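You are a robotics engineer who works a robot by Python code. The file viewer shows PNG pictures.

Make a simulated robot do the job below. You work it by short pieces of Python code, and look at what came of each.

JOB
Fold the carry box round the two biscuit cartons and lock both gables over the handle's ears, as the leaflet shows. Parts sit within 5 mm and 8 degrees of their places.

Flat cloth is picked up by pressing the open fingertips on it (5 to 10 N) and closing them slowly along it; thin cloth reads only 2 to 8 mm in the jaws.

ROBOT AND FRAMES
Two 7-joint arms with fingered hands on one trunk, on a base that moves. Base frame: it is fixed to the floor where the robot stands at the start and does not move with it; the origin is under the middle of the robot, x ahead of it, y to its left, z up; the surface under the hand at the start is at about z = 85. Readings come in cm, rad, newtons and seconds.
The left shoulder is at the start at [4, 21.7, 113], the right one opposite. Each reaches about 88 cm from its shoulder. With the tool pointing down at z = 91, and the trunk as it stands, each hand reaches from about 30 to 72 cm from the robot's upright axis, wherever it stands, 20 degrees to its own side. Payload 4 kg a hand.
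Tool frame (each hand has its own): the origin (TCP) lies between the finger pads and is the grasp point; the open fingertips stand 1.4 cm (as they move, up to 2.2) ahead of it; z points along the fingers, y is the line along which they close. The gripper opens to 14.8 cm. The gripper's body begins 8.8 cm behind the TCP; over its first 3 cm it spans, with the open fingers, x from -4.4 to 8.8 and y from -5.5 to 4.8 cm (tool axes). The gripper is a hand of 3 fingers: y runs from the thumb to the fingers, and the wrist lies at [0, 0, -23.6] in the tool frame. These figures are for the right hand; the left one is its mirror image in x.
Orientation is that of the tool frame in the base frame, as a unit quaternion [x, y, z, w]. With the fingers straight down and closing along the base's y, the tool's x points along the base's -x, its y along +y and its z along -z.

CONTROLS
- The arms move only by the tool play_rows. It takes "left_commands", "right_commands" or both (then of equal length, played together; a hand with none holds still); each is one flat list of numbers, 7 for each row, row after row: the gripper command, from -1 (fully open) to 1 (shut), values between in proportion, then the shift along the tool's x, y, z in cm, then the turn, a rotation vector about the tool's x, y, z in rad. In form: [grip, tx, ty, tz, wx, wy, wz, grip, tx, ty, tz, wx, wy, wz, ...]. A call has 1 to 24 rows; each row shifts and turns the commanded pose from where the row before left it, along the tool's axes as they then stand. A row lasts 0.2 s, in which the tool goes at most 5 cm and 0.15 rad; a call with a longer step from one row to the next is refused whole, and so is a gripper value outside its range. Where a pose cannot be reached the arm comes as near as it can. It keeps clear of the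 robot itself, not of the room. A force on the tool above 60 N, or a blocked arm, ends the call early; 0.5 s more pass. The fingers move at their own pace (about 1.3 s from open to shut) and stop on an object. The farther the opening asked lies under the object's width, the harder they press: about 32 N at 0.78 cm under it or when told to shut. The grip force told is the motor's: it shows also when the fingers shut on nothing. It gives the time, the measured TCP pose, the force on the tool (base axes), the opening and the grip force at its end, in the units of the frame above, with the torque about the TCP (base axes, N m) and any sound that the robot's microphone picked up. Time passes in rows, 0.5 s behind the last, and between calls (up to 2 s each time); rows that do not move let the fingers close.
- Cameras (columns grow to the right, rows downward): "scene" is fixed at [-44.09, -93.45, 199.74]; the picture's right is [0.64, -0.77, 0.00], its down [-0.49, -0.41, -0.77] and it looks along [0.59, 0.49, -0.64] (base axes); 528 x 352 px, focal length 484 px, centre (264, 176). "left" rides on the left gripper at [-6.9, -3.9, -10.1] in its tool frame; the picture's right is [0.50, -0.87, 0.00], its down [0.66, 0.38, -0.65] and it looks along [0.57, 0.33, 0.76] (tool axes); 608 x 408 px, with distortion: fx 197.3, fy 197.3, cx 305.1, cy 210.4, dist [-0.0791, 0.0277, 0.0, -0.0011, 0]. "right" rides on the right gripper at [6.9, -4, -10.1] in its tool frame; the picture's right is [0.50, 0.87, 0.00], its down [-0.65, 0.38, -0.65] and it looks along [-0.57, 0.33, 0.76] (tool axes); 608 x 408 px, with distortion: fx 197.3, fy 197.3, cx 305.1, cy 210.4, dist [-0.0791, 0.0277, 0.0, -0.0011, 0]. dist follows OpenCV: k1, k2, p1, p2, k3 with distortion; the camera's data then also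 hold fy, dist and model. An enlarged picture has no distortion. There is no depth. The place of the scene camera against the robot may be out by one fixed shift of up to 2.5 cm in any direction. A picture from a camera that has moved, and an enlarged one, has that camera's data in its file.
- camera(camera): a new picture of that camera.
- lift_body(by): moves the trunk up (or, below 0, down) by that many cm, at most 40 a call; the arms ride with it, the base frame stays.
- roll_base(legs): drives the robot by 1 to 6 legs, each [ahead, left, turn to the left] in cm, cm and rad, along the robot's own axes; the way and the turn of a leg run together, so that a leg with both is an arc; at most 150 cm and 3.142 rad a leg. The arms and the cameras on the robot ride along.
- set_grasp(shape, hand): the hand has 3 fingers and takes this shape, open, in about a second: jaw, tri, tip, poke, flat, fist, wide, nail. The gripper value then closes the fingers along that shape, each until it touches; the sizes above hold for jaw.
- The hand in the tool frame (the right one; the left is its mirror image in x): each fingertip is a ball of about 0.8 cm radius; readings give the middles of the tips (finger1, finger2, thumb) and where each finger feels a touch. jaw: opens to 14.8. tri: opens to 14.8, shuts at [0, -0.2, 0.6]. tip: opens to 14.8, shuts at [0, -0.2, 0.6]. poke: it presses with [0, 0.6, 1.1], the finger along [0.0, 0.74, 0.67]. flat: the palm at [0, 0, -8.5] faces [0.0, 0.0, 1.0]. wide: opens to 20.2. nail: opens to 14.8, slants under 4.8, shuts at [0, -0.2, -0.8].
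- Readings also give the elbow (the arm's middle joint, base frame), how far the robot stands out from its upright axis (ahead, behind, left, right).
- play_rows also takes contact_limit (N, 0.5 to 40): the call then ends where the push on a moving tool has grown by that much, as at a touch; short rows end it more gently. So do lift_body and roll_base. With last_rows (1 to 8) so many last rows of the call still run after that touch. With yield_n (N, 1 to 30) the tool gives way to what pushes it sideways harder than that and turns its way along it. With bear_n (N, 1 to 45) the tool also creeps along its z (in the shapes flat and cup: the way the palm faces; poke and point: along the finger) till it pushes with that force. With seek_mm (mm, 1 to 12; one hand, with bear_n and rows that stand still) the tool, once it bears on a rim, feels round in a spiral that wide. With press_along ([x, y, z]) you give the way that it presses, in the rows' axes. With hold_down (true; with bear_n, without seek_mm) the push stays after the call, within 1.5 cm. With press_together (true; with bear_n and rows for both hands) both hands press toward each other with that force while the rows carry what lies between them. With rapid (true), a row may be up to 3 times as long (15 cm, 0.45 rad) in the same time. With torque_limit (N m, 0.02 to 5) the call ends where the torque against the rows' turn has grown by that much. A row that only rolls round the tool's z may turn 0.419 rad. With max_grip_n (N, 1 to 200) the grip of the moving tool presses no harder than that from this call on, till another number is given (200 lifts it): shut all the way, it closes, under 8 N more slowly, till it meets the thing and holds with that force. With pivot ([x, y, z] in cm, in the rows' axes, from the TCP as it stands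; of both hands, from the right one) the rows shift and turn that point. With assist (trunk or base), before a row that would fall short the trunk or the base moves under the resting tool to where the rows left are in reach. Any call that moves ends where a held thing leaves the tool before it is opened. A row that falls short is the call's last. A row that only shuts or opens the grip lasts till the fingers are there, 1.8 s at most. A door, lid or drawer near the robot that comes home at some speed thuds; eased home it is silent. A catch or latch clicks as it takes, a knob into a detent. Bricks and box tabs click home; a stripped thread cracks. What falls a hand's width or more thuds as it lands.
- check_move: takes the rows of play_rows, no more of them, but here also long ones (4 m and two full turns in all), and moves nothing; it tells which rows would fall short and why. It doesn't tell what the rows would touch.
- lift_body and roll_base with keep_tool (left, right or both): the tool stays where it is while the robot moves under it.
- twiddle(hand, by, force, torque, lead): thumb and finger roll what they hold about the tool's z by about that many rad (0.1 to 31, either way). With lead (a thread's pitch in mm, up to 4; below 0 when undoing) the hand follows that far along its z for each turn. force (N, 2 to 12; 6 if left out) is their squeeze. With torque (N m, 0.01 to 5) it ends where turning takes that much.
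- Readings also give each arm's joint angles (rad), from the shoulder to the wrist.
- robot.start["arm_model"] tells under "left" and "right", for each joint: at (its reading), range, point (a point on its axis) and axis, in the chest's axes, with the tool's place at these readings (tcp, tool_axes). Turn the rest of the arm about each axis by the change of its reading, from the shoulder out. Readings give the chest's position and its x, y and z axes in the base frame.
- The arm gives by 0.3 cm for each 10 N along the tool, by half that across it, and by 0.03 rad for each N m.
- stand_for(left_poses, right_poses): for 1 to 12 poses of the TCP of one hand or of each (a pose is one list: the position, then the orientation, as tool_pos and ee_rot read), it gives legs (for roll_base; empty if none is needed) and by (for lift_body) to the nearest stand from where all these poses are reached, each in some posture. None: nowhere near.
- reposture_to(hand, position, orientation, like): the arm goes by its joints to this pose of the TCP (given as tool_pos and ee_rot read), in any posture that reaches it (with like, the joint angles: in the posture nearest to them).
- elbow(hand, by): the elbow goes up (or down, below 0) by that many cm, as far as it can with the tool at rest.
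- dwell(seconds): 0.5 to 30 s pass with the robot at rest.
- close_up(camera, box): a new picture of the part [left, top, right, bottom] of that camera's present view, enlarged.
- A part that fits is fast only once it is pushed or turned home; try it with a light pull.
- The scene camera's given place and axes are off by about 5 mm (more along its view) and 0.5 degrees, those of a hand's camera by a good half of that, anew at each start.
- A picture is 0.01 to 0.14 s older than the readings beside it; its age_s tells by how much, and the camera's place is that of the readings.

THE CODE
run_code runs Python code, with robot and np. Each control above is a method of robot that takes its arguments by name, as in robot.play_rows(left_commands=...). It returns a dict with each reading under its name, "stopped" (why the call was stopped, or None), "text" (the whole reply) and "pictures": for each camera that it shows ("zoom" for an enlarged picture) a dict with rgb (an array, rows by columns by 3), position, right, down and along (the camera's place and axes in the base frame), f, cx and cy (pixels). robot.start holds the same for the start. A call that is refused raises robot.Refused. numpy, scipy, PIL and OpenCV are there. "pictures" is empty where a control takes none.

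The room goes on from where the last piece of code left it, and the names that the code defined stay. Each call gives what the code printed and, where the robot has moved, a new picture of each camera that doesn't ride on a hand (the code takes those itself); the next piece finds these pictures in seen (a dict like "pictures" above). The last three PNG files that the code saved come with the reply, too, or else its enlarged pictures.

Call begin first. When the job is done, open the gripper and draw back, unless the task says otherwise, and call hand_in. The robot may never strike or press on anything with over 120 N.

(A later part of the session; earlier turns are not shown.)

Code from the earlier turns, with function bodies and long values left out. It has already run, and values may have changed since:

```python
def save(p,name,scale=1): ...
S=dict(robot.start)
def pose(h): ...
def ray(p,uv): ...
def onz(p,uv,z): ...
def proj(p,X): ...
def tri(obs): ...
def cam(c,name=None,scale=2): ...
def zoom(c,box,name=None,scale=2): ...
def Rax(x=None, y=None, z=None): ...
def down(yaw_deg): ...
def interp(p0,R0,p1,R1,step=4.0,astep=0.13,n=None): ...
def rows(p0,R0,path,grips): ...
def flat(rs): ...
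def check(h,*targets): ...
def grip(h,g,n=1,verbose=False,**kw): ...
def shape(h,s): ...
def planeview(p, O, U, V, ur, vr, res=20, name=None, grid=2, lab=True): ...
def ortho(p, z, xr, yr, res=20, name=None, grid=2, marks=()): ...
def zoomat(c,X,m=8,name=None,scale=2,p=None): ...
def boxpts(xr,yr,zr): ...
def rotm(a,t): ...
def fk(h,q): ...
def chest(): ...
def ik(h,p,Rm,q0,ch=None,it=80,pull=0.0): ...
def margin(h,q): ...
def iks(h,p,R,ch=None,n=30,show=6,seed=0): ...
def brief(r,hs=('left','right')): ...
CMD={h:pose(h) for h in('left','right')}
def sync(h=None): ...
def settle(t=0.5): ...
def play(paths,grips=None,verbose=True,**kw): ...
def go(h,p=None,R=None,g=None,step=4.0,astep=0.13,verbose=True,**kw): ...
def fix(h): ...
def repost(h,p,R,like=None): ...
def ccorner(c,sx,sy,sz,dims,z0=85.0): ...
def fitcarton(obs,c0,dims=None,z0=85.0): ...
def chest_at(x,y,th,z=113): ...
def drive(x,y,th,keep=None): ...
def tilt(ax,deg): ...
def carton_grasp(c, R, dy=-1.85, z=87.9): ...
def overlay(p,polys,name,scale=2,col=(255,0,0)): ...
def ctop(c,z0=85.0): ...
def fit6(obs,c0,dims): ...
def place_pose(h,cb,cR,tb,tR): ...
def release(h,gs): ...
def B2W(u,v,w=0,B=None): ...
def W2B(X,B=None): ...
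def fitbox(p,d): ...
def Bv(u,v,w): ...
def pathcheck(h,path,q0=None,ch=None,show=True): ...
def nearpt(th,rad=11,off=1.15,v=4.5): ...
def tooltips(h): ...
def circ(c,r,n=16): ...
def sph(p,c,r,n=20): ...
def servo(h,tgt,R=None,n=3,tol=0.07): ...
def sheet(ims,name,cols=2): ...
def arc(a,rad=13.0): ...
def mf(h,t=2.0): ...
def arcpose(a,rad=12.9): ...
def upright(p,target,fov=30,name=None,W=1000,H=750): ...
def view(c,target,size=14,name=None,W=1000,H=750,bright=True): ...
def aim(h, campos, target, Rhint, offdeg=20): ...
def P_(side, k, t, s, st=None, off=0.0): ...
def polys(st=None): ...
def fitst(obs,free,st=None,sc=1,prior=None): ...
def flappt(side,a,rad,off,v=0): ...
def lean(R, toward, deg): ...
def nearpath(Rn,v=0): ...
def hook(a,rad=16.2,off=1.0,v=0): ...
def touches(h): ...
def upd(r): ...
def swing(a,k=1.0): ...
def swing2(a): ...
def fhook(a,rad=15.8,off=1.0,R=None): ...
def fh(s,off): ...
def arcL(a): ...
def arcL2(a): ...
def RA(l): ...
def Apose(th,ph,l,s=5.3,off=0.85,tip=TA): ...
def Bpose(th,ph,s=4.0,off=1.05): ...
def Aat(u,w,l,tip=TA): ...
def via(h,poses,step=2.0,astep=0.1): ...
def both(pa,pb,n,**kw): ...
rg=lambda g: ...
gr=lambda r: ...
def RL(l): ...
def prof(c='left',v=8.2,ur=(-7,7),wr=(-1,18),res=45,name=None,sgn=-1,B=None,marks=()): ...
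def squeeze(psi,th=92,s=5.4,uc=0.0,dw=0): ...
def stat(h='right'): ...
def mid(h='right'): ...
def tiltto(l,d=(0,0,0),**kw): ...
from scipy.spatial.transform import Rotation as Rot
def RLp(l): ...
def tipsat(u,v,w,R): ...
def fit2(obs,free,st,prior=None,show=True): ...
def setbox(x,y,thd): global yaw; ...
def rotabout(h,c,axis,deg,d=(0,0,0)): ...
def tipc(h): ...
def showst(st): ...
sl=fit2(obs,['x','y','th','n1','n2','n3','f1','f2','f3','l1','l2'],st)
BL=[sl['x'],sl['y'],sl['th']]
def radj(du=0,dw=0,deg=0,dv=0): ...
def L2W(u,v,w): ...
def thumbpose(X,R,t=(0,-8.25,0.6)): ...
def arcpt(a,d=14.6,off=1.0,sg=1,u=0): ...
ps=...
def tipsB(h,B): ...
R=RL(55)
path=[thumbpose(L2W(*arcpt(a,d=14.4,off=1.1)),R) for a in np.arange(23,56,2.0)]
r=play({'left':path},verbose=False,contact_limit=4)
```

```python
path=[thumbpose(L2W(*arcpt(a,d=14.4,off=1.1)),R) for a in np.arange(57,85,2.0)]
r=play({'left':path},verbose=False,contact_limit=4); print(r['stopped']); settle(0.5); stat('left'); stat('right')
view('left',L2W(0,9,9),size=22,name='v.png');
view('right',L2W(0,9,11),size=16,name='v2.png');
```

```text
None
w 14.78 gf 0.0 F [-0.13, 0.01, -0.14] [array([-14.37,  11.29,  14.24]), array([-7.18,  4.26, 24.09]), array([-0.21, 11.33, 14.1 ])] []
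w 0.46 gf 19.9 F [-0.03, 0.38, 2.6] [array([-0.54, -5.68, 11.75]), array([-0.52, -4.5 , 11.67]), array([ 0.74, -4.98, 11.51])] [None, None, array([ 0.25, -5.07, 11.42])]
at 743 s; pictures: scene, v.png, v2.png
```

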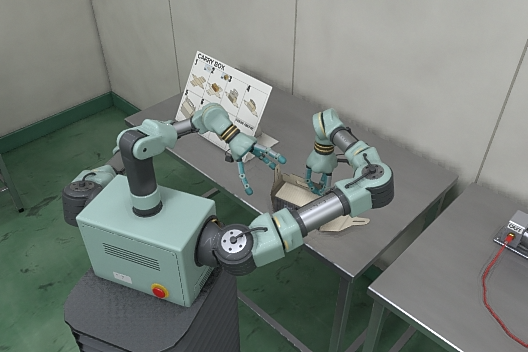

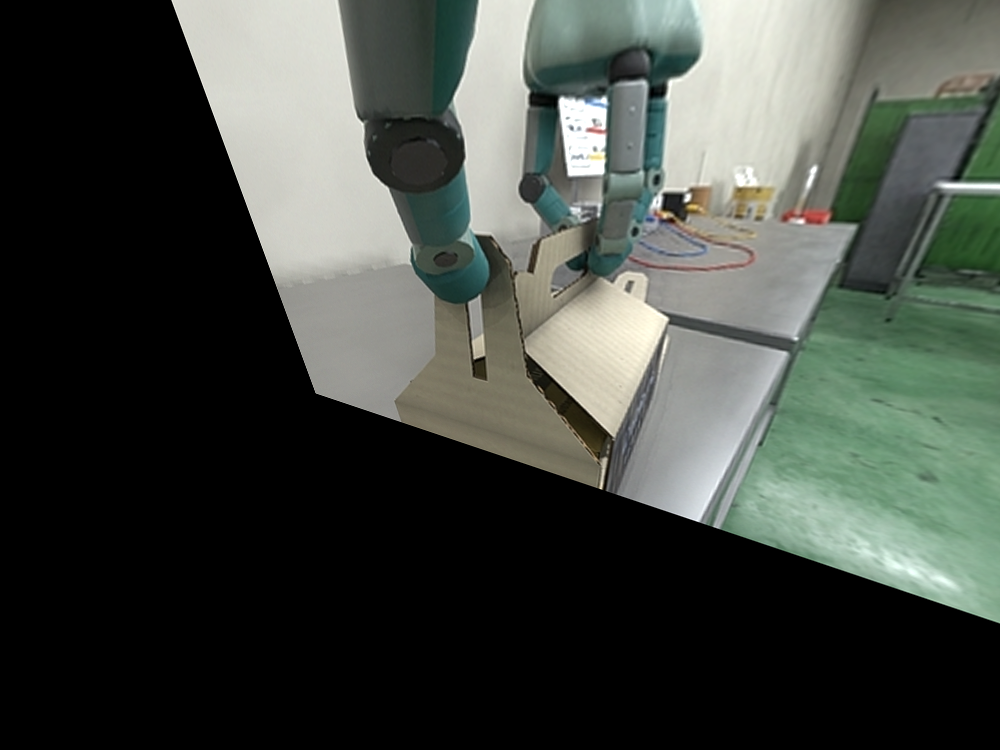

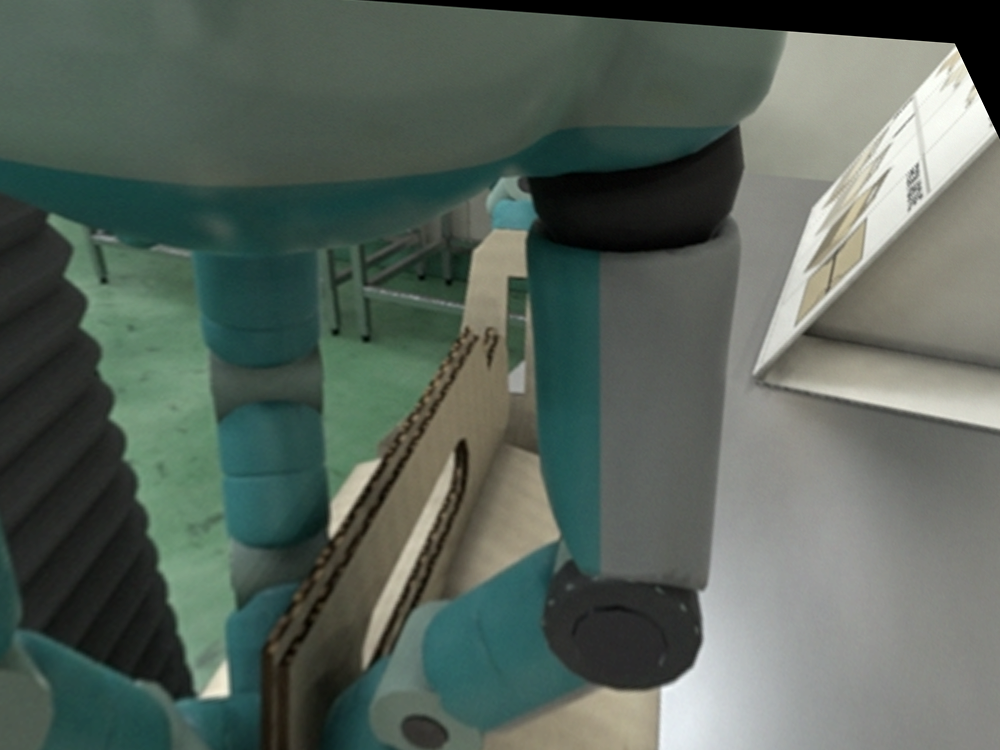

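```python
path=[thumbpose(L2W(*arcpt(a,d=14.4,off=1.1)),R) for a in np.arange(80,47,-4.0)]
r=play({'left':path},verbose=False); print(r['stopped'])
FF=(7.11,4.08,0.6)
print([ (RL(40).apply(t)).round(1) for t in S['left_fingertips']])
R=RL(40)
p,_=CMD['left']
go('left',p+Bv(0,5,4),step=1.5,verbose=False)
pA=thumbpose(L2W(0,24,15),R,FF)
print(check('left',pA,thumbpose(L2W(0,19,12.5),R,FF),thumbpose(L2W(0,6.5,14.6),R,FF))['text'])
go('left',*pA,step=1.5,verbose=False); settle(0.5); print(tipsB('left',BL)); stat('right')
pl=view('left',L2W(0,10,8),size=22,name='v.png');
```

```text
None
[array([-7.4,  1.7, -3. ]), array([ 1. , -6.6,  4.7]), array([ 6.6,  3.7, -3.1])]
every row is in reach
left fingertips at the last pose, as now bent (base frame): [[43.9, -14.5, 91.9], [52.2, -22.7, 99.8], [57.9, -12.4, 91.9]]
every row is in reach
left fingertips at the last pose, as now bent (base frame): [[43.9, -14.5, 91.9], [52.2, -22.7, 99.8], [57.9, -12.4, 91.9]]
[array([-7.42, 33.59,  7.13]), array([-0.23, 24.32, 14.91]), array([ 6.74, 33.69,  7.02])]
w 0.46 gf 19.8 F [0.52, -0.58, 2.04] [array([-0.55, -5.65, 11.75]), array([-0.52, -4.47, 11.67]), array([ 0.73, -4.95, 11.51])] [None, None, array([ 0.3 , -5.02, 11.53])]
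at 750 s; pictures: scene, v.png
```

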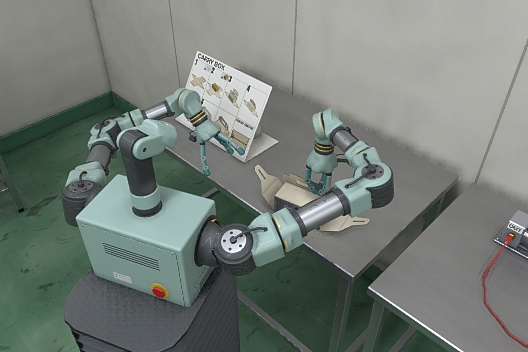

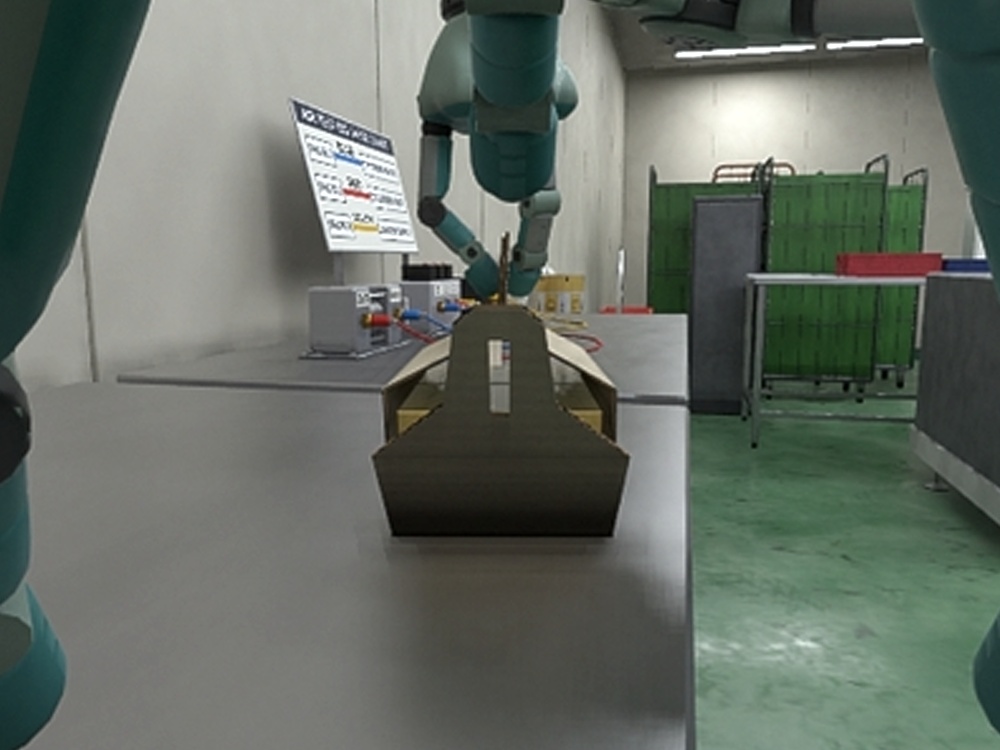

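```python
obs=[(pl,('l',1,5.22,0),(392,535)),(pl,('l',1,-5.22,0),(613,536)),(pl,('l',2,5.22,0),(372,457)),(pl,('l',2,-5.22,0),(629,457)),(pl,('l',2,0,2.72),(500,413)),(pl,('l',2,0,6.9),(498,340)),(pl,('l',2,0,8.4),(497,305)),(pl,('f',2,8.45,0),(383,389)),(pl,('n',2,8.45,0),(617,389))]
sl.update(l1=55)
s2=fit2(obs,['x','y','th','l1','l2'],sl)
print([W2B(P_('l',2,0,s,s2),BL).round(2) for s in (0,2.72,6.9,8.4)])
overlay(pl,polys(s2),'o.png',scale=1)
```

```text
{'x': 53.34, 'y': -29.6, 'th': np.float64(8.26), 'l1': 47.23, 'l2': 2.63} rms 2.23 [-1.  1. -3.  1. -1. -1. -1. -0. -1.  2.  0. -2.  1.  1.  7.  2. -1.  3.]
[array([-0.02, 13.04,  5.1 ]), array([-0.04, 14.8 ,  7.18]), array([-0.07, 17.49, 10.38]), array([-0.08, 18.46, 11.52])]
at 750 s; pictures: o.png
```

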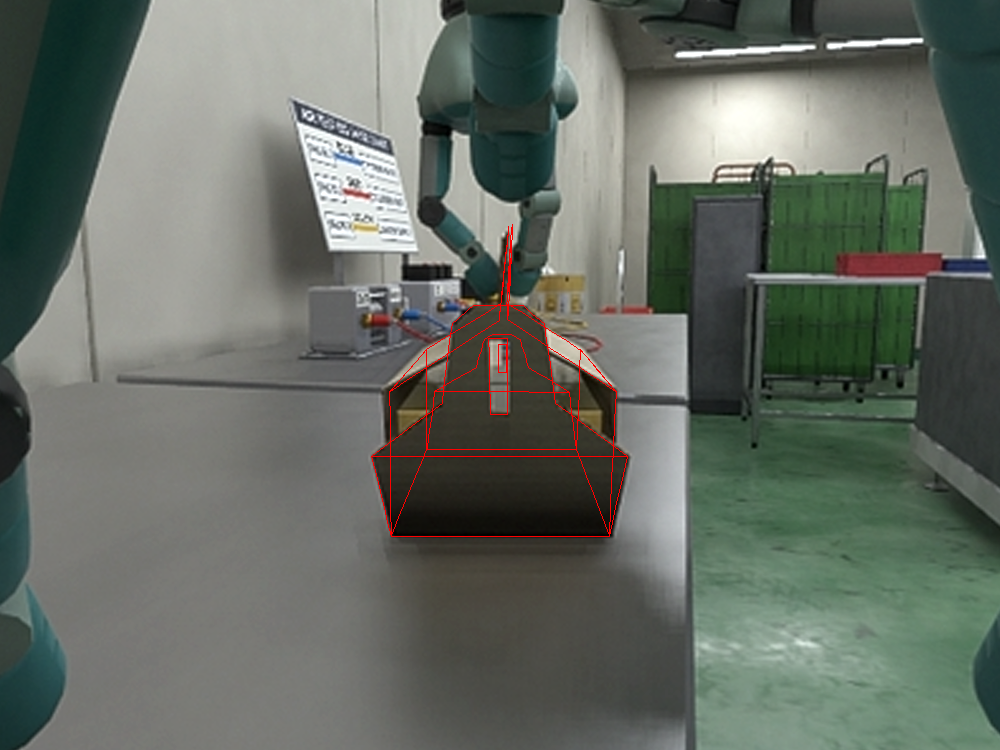

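```python
BL=[53.27,-29.5,np.radians(8.0)]
R=RL(40)
def FP(u,v,w): return thumbpose(L2W(u,v,w),R,FF)
r=go('left',*FP(0.1,21.5,10.4),step=1.0,contact_limit=3,verbose=False); print(r['stopped']); settle(0.5); print(tipsB('left',BL))
path=[FP(0.1,20.7,10.3),FP(0.1,20.0,10.2)]+[FP(*arcpt(a,d=14.6,off=1.15,u=0.1)) for a in np.arange(48,66,2.0)]
r=play({'left':path},verbose=False,contact_limit=3); print(r['stopped']); settle(0.5); print(tipsB('left',BL)); stat('left')
view('left',L2W(0,10,10),size=16,name='v.png');
```

```text
None
[array([-7.12, 31.11,  2.42]), array([ 0.04, 21.81, 10.2 ]), array([ 7.04, 31.15,  2.31])]
None
[array([-7.31, 25.55,  4.58]), array([-0.15, 16.25, 12.36]), array([ 6.85, 25.59,  4.47])]
w 14.78 gf 0.1 F [0.51, 0.15, -0.27] [array([-7.37, 25.07,  4.58]), array([-0.24, 15.75, 12.36]), array([ 6.79, 25.07,  4.47])] []
at 757 s; pictures: scene, v.png
```

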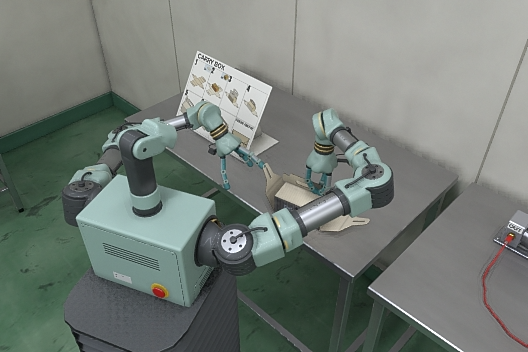

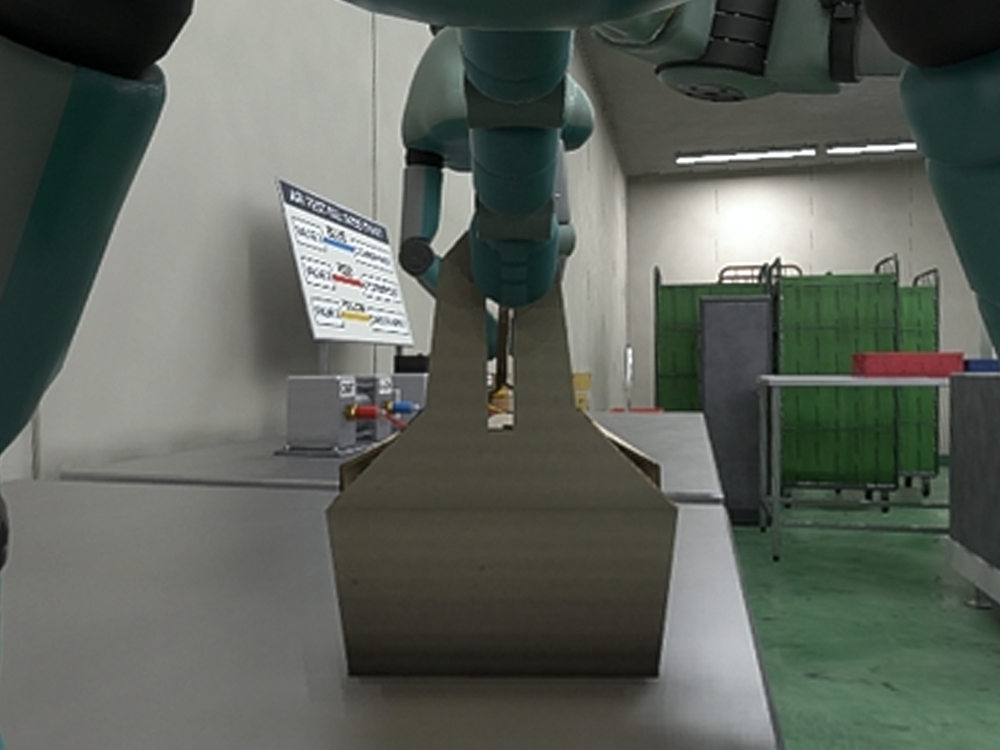

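```python
path=[FP(*arcpt(a,d=14.6+0.2*min(1,(a-64)/10),off=1.1,u=0.25)) for a in np.arange(66,87,2.0)]
r=play({'left':path},verbose=False,contact_limit=3); print(r['stopped']); settle(0.5); print(tipsB('left',BL)); stat('left'); stat('right')
view('left',L2W(0,9,11.5),size=9,name='v.png');
view('left',L2W(0,9,8),size=18,name='v1.png');
view('right',L2W(0,9,11),size=12,name='v2.png');
```

```text
None
[array([-7.07, 20.19,  6.66]), array([ 0.11, 10.89, 14.43]), array([ 7.09, 20.26,  6.56])]
w 14.78 gf 0.0 F [-0.07, 0.15, 0.06] [array([-7.15, 19.7 ,  6.66]), array([-0.  , 10.38, 14.43]), array([ 7.02, 19.73,  6.56])] []
w 0.46 gf 19.9 F [-0.56, 0.23, 2.56] [array([-0.54, -5.67, 11.74]), array([-0.51, -4.49, 11.66]), array([ 0.74, -4.97, 11.5 ])] [None, None, array([ 0.3 , -5.01, 11.41])]
at 760 s; pictures: scene, v.png, v1.png, v2.png
```

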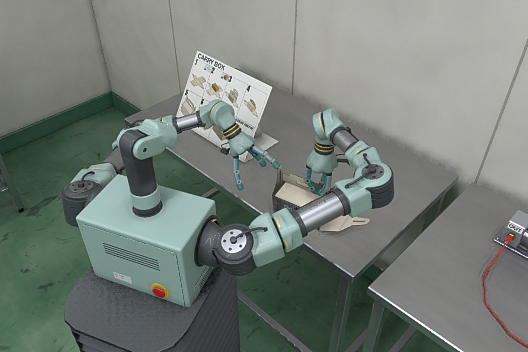

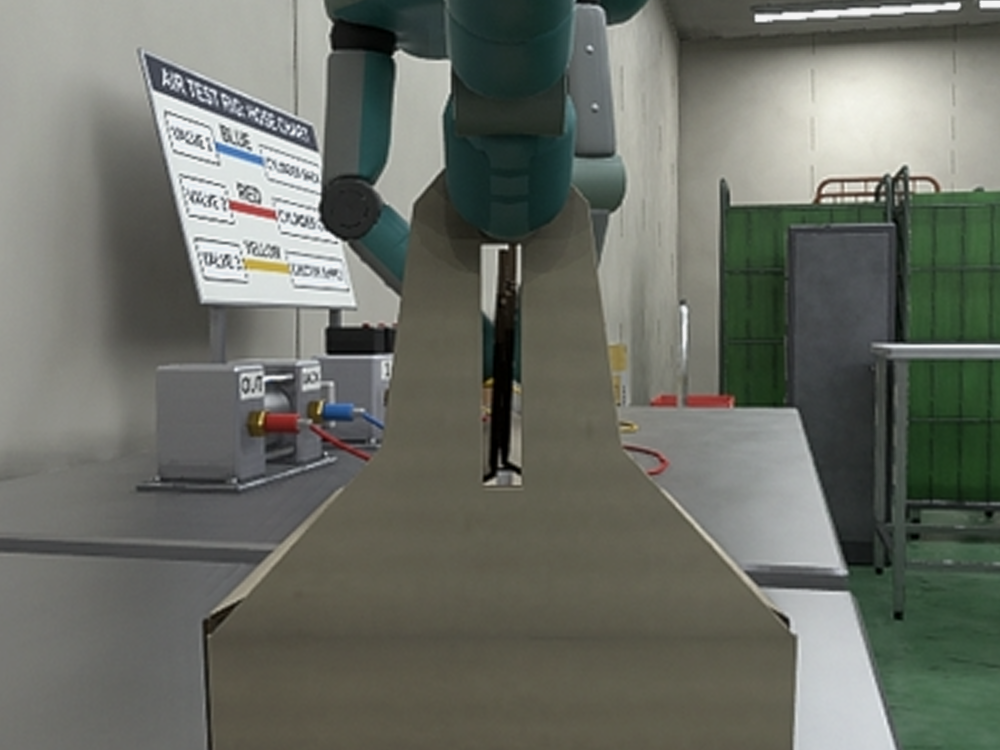

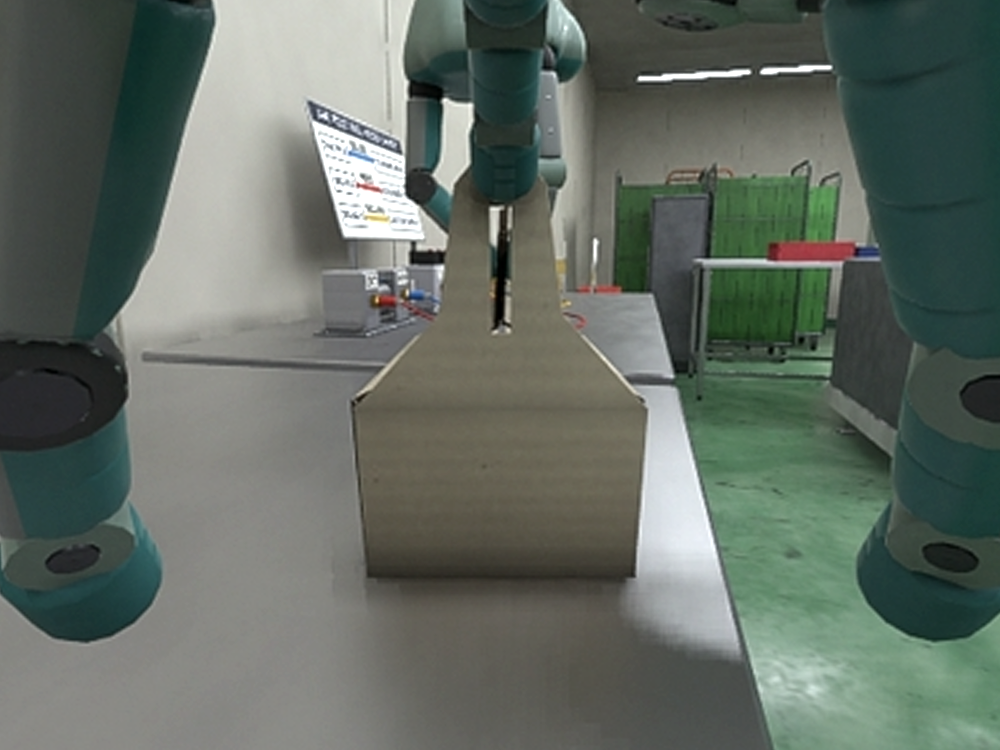

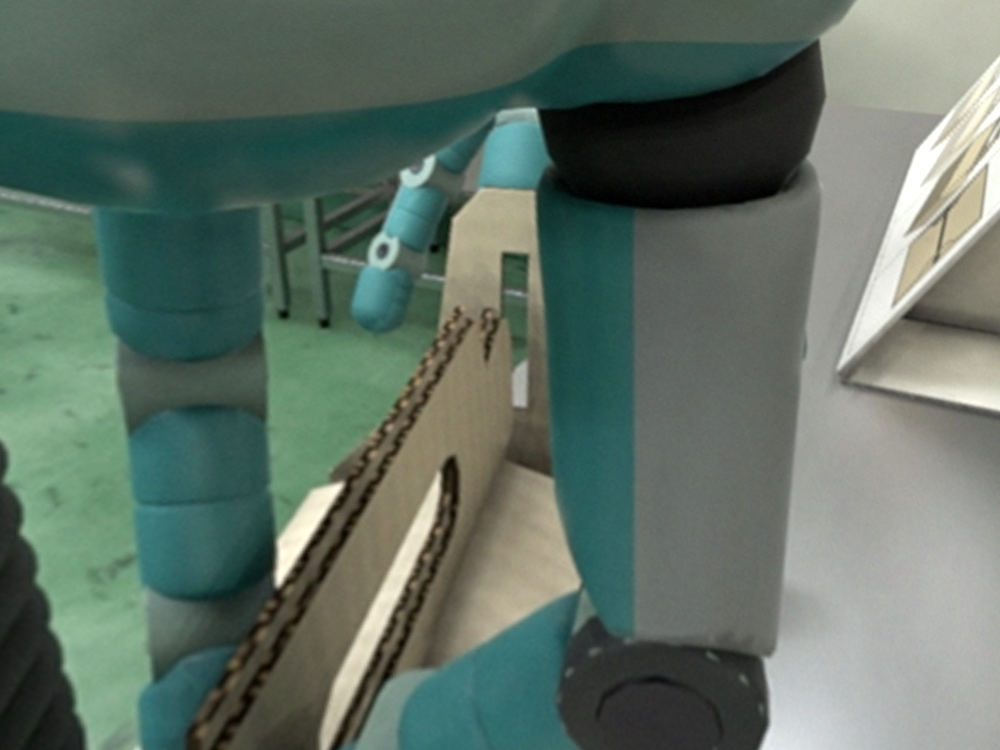

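```python
radj(0.04,0,2)
path=[FP(0.3,v,14.8) for v in np.arange(10.4,8.5,-0.3)]
r=play({'left':path},verbose=False,contact_limit=3); print(r['stopped']); settle(0.5); print(tipsB('left',BL)); stat('left'); stat('right')
view('left',L2W(0,8,11.5),size=9,name='v.png');
view('right',L2W(0,8,11),size=12,name='v2.png');
```

```text
w 0.46 gf 19.8 F [0.66, 1.32, 1.82] [array([-0.62, -5.61, 11.81]), array([-0.6 , -4.43, 11.74]), array([ 0.64, -4.91, 11.54])] [None, None, array([ 0.25, -4.94, 11.51])]
None
[array([-6.93, 18.19,  6.97]), array([ 0.22,  8.89, 14.75]), array([ 7.23, 18.22,  6.86])]
w 14.78 gf 0.0 F [-0.16, 0.56, 0.23] [array([-7.01, 17.71,  6.97]), array([ 0.11,  8.39, 14.75]), array([ 7.15, 17.69,  6.86])] []
w 0.46 gf 20.1 F [-0.43, 0.78, 2.22] [array([-0.63, -5.64, 11.81]), array([-0.61, -4.46, 11.74]), array([ 0.64, -4.94, 11.54])] [None, None, array([ 0.16, -4.96, 11.52])]
at 764 s; pictures: scene, v.png, v2.png
```

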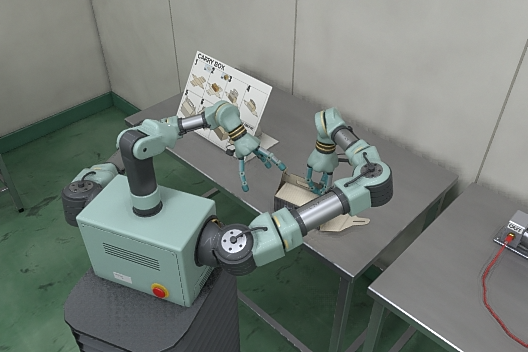

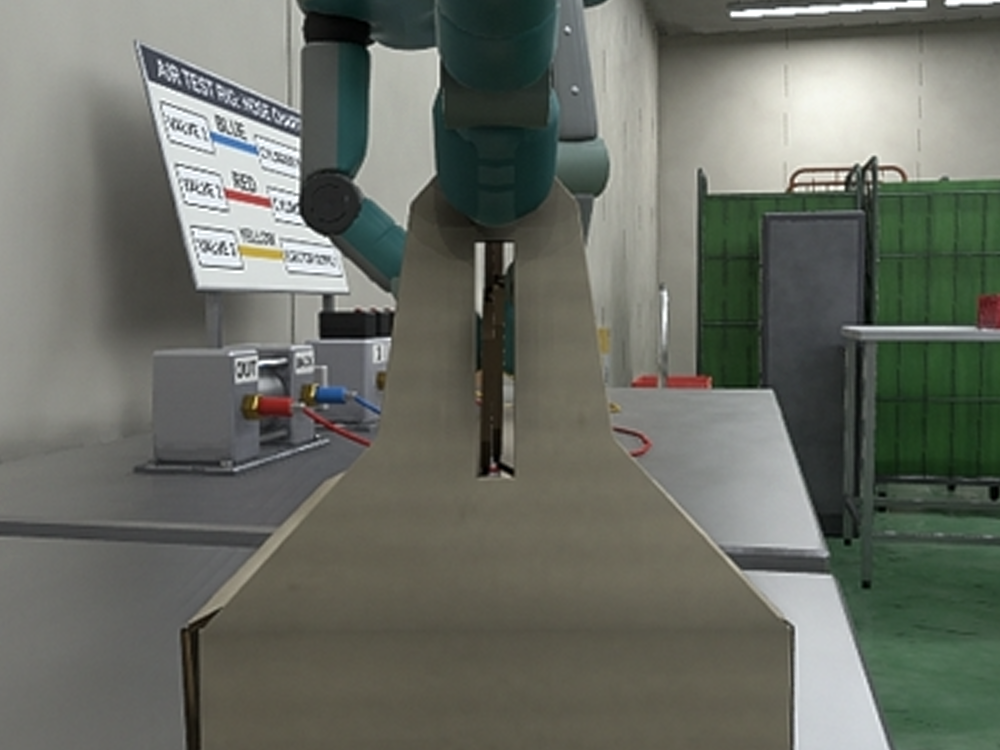

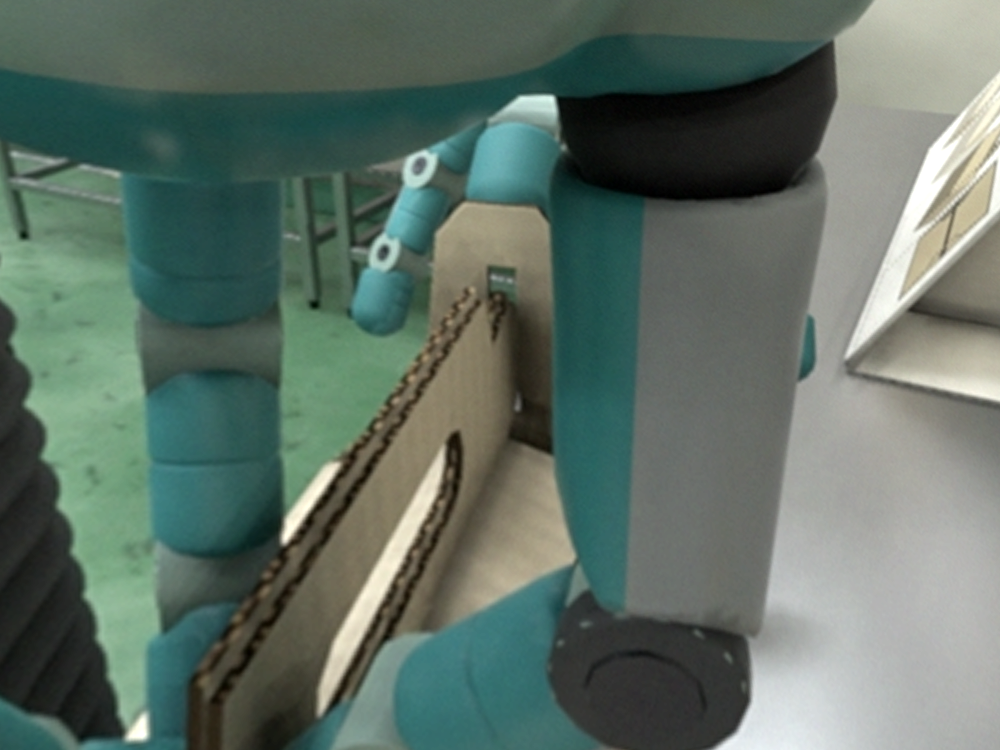

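```python
path=[FP(0.3,v,14.8-0.12*(8.6-v)) for v in np.arange(8.3,7.0,-0.2)]
r=play({'left':path},verbose=False,contact_limit=3); print(r['stopped'], [l for l in r['text'].split('\n') if 'sound' in l.lower() or 'click' in l.lower()]); settle(0.8); print(tipsB('left',BL)); stat('left'); stat('right')
view('left',L2W(0,7,11.5),size=9,name='v.png');
view('right',L2W(0,7,12),size=10,name='v2.png');
```

```text
None []
[array([-7.17, 16.61,  6.76]), array([-0.09,  7.26, 14.75]), array([ 6.99, 16.64,  6.64])]
w 14.71 gf 0.1 F [-0.04, 0.45, -0.02] [array([-7.26, 16.13,  6.76]), array([-0.21,  6.76, 14.75]), array([ 6.9 , 16.12,  6.64])] [None, array([-0.15,  5.86, 14.59]), None]
w 0.46 gf 20.0 F [-0.08, 0.08, 2.01] [array([-0.63, -5.65, 11.81]), array([-0.61, -4.47, 11.74]), array([ 0.64, -4.95, 11.54])] [None, None, array([ 0.24, -4.98, 11.5 ])]
at 767 s; pictures: scene, v.png, v2.png
```

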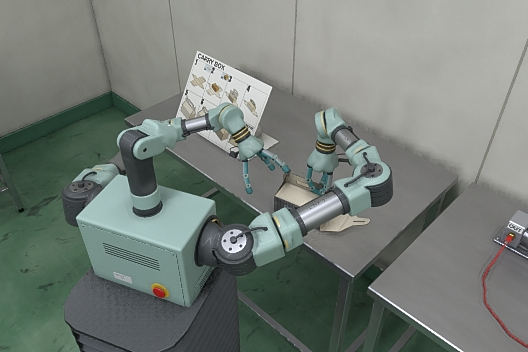

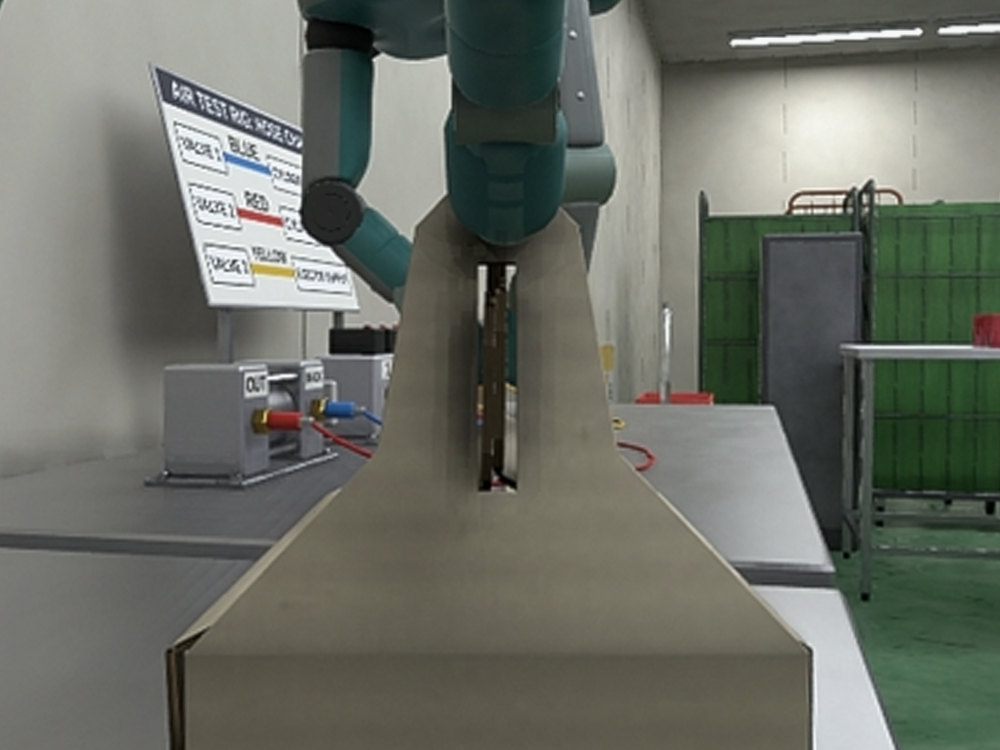

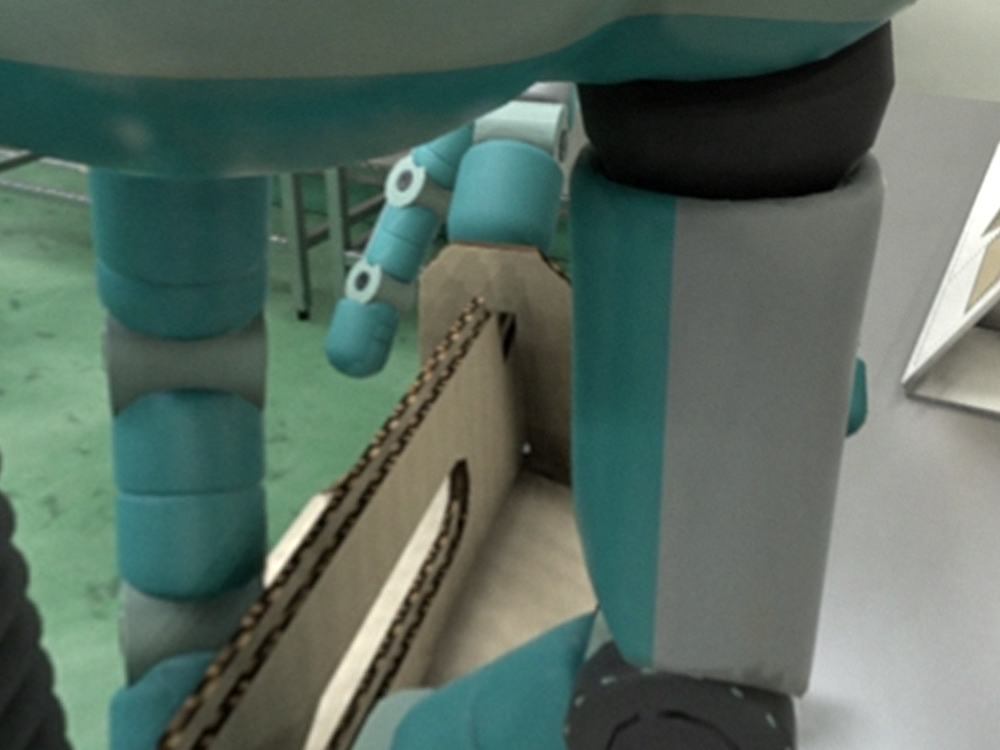

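```python
def snd(r): 
    ks=[k for k in r.keys() if any(w in k.lower() for w in ('sound','click','hear','micro'))]
    return {k:r[k] for k in ks}, [l for l in r['text'].split('\n') if any(w in l.lower() for w in ('sound','click','hear','micro'))]
for v,w in [(6.9,14.5),(6.7,14.45),(6.5,14.4)]:
    r=go('left',*FP(0.35,v,w),step=0.1,verbose=False,contact_limit=3); print(r['stopped'],snd(r)); settle(0.8); print(tipsB('left',BL)[1]); stat('left'); stat('right')
    if np.linalg.norm(S['left_mean force'])>2: break
view('left',L2W(0,7,11.5),size=9,name='v.png');
view('right',L2W(0,7,12),size=10,name='v2.png');
```

```text
None ({'heard': 'click, click'}, ['heard: click, click'])
[ 0.05  7.1  14.28]
w 14.72 gf 0.1 F [0.02, 0.46, 0.24] [array([-7.08, 15.84,  6.53]), array([-0.07,  6.59, 14.28]), array([ 7.09, 15.81,  6.41])] []
w 0.46 gf 20.1 F [0.05, -0.41, 2.22] [array([-0.62, -5.74, 11.88]), array([-0.6 , -4.56, 11.81]), array([ 0.65, -5.04, 11.61])] [None, None, array([ 0.28, -5.12, 11.55])]
None ({}, [])
[ 0.25  7.09 14.53]
w 14.8 gf 0.1 F [-0.34, 2.76, 0.59] [array([-6.93, 15.82,  6.65]), array([ 0.13,  6.59, 14.53]), array([ 7.23, 15.86,  6.56])] [None, array([ 0.22,  5.54, 14.59]), None]
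w 0.46 gf 20.5 F [0.36, -0.77, 1.95] [array([-0.62, -5.75, 11.88]), array([-0.6 , -4.57, 11.81]), array([ 0.64, -5.05, 11.61])] [None, None, array([ 0.23, -5.08, 11.58])]
at 770 s; pictures: scene, v.png, v2.png
```

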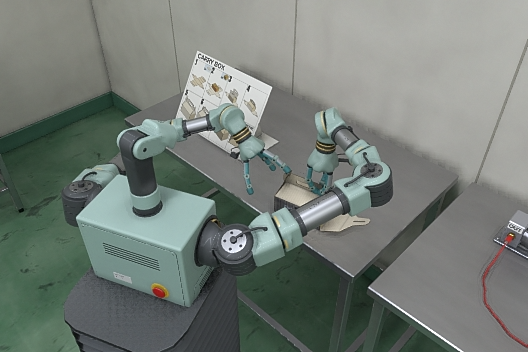

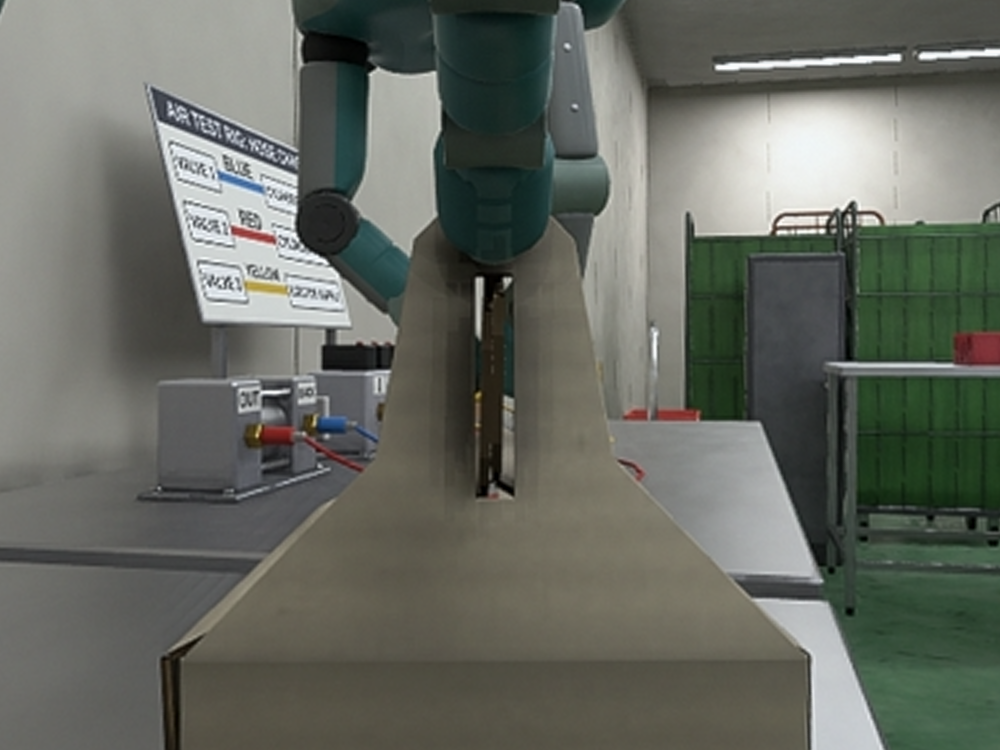

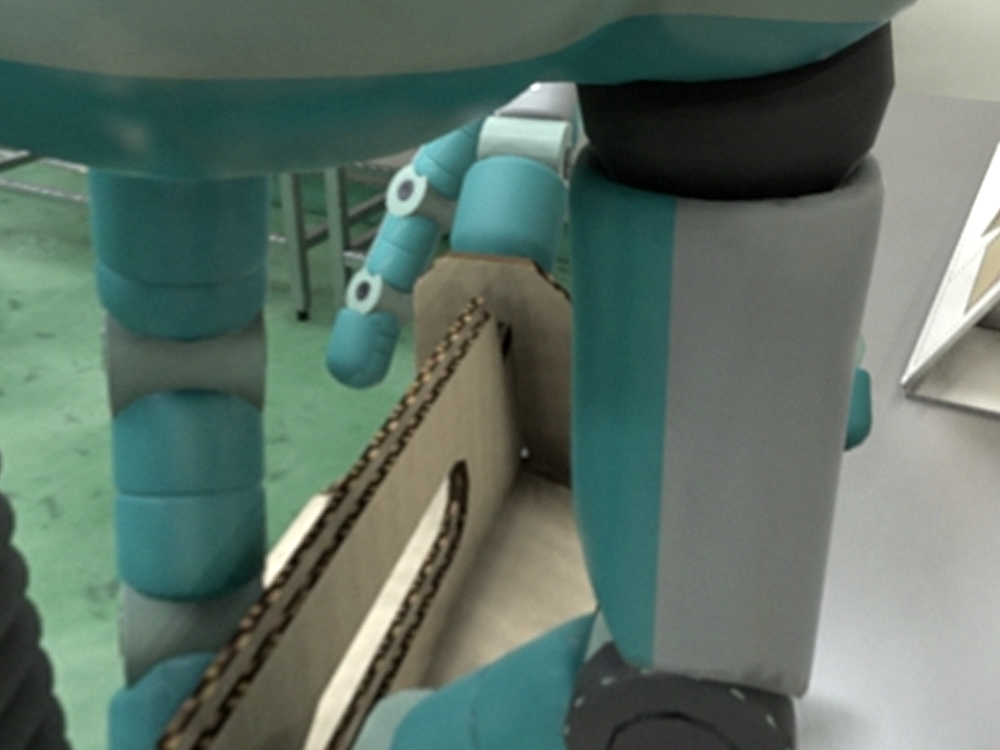

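```python
r=go('left',*FP(0.3,7.6,14.9),step=0.2,verbose=False); print(snd(r)); settle(0.8); stat('left'); stat('right')
view('right',L2W(0,7,12),size=10,name='v2.png');
r=go('left',*FP(0.3,11,17.5),step=0.7,verbose=False); print(snd(r)); settle(0.8); stat('left'); stat('right')
view('left',L2W(0,7,9),size=14,name='v.png');
view('right',L2W(0,7,12),size=10,name='v3.png');
```

```text
({}, [])
w 14.8 gf 0.0 F [0.0, -0.09, -0.32] [array([-6.85, 16.72,  6.97]), array([ 0.13,  7.35, 14.8 ]), array([ 7.31, 16.7 ,  6.85])] []
w 0.46 gf 20.0 F [0.17, -0.49, 2.17] [array([-0.62, -5.74, 11.88]), array([-0.6 , -4.56, 11.81]), array([ 0.65, -5.04, 11.61])] [None, None, array([ 0.19, -5.02, 11.62])]
({}, [])
w 14.8 gf 0.1 F [0.06, -0.29, -0.01] [array([-7.01, 20.01,  9.57]), array([-0.03, 10.64, 17.4 ]), array([ 7.15, 19.99,  9.45])] []
w 0.46 gf 19.7 F [0.41, -0.27, 2.3] [array([-0.62, -5.74, 11.88]), array([-0.6 , -4.56, 11.81]), array([ 0.65, -5.04, 11.61])] [None, None, array([ 0.27, -5.1 , 11.59])]
at 775 s; pictures: scene, v2.png, v.png, v3.png
```

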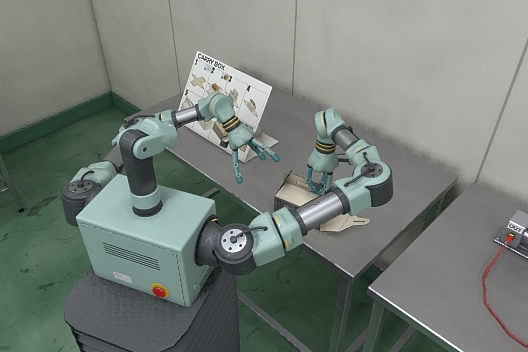

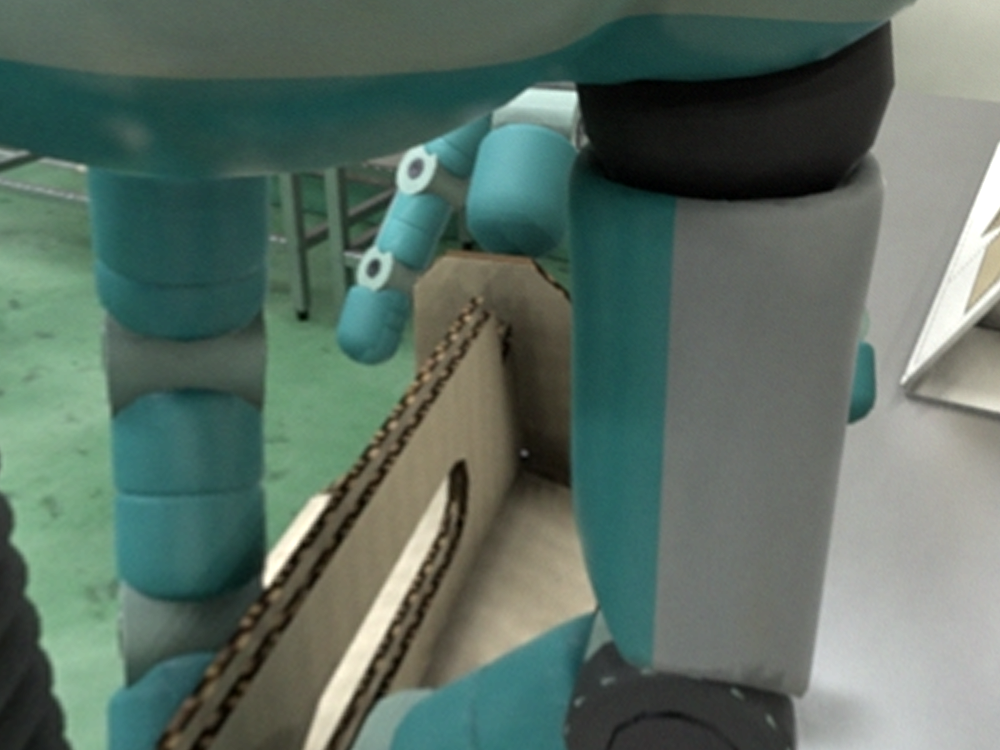

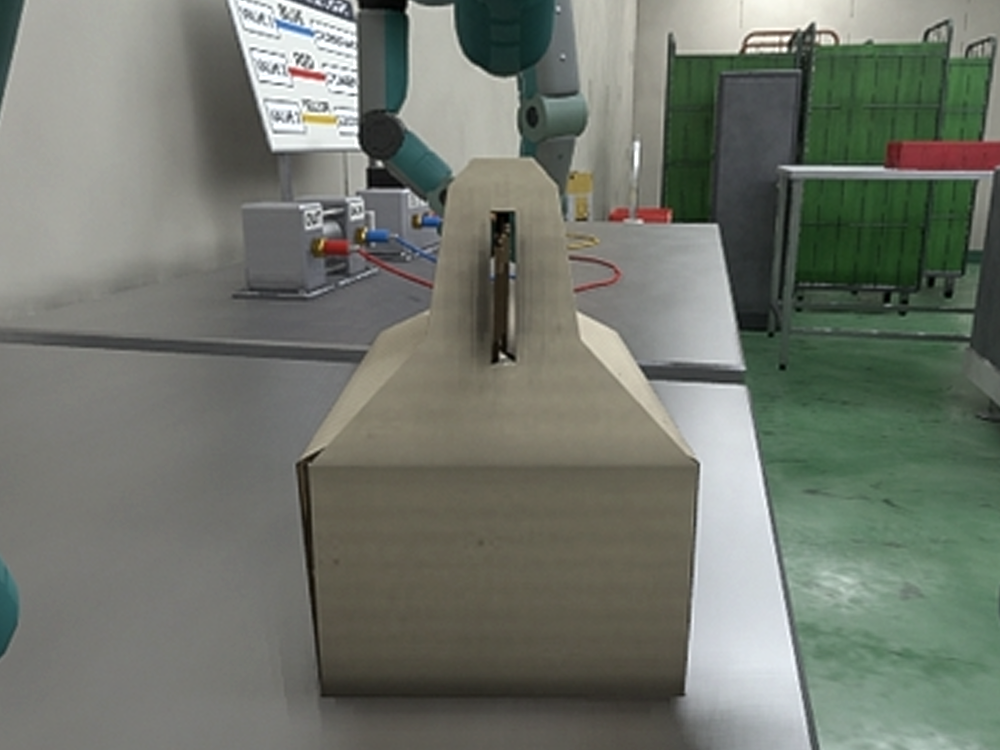

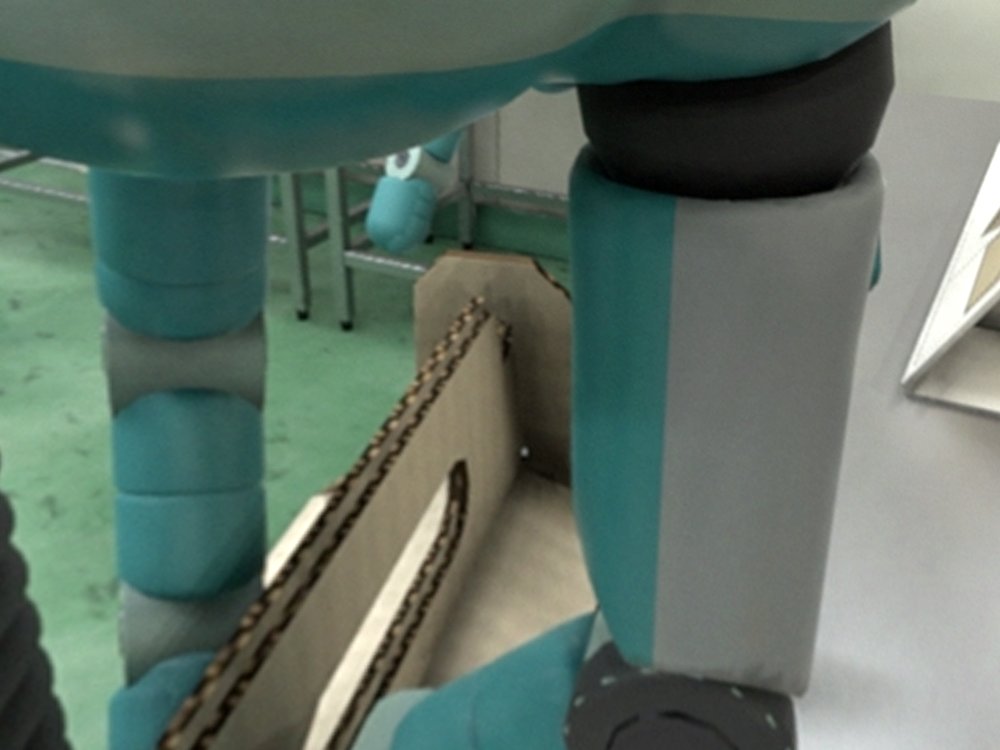

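```python
r=grip('right',0.72,3); print(snd(r)); settle(1.5); stat('right')
view('left',L2W(0,7,9),size=14,name='v.png');
view('right',L2W(0,-4,11),size=14,name='v3.png');
```

```text
({'heard': 'click'}, ['heard: click'])
w 1.99 gf 0.0 F [-0.24, -0.06, 0.15] [array([-1.15, -6.6 , 11.51]), array([-1.24, -3.47, 11.51]), array([ 1.53, -4.98, 11.16])] []
at 778 s; pictures: scene, v.png, v3.png
```

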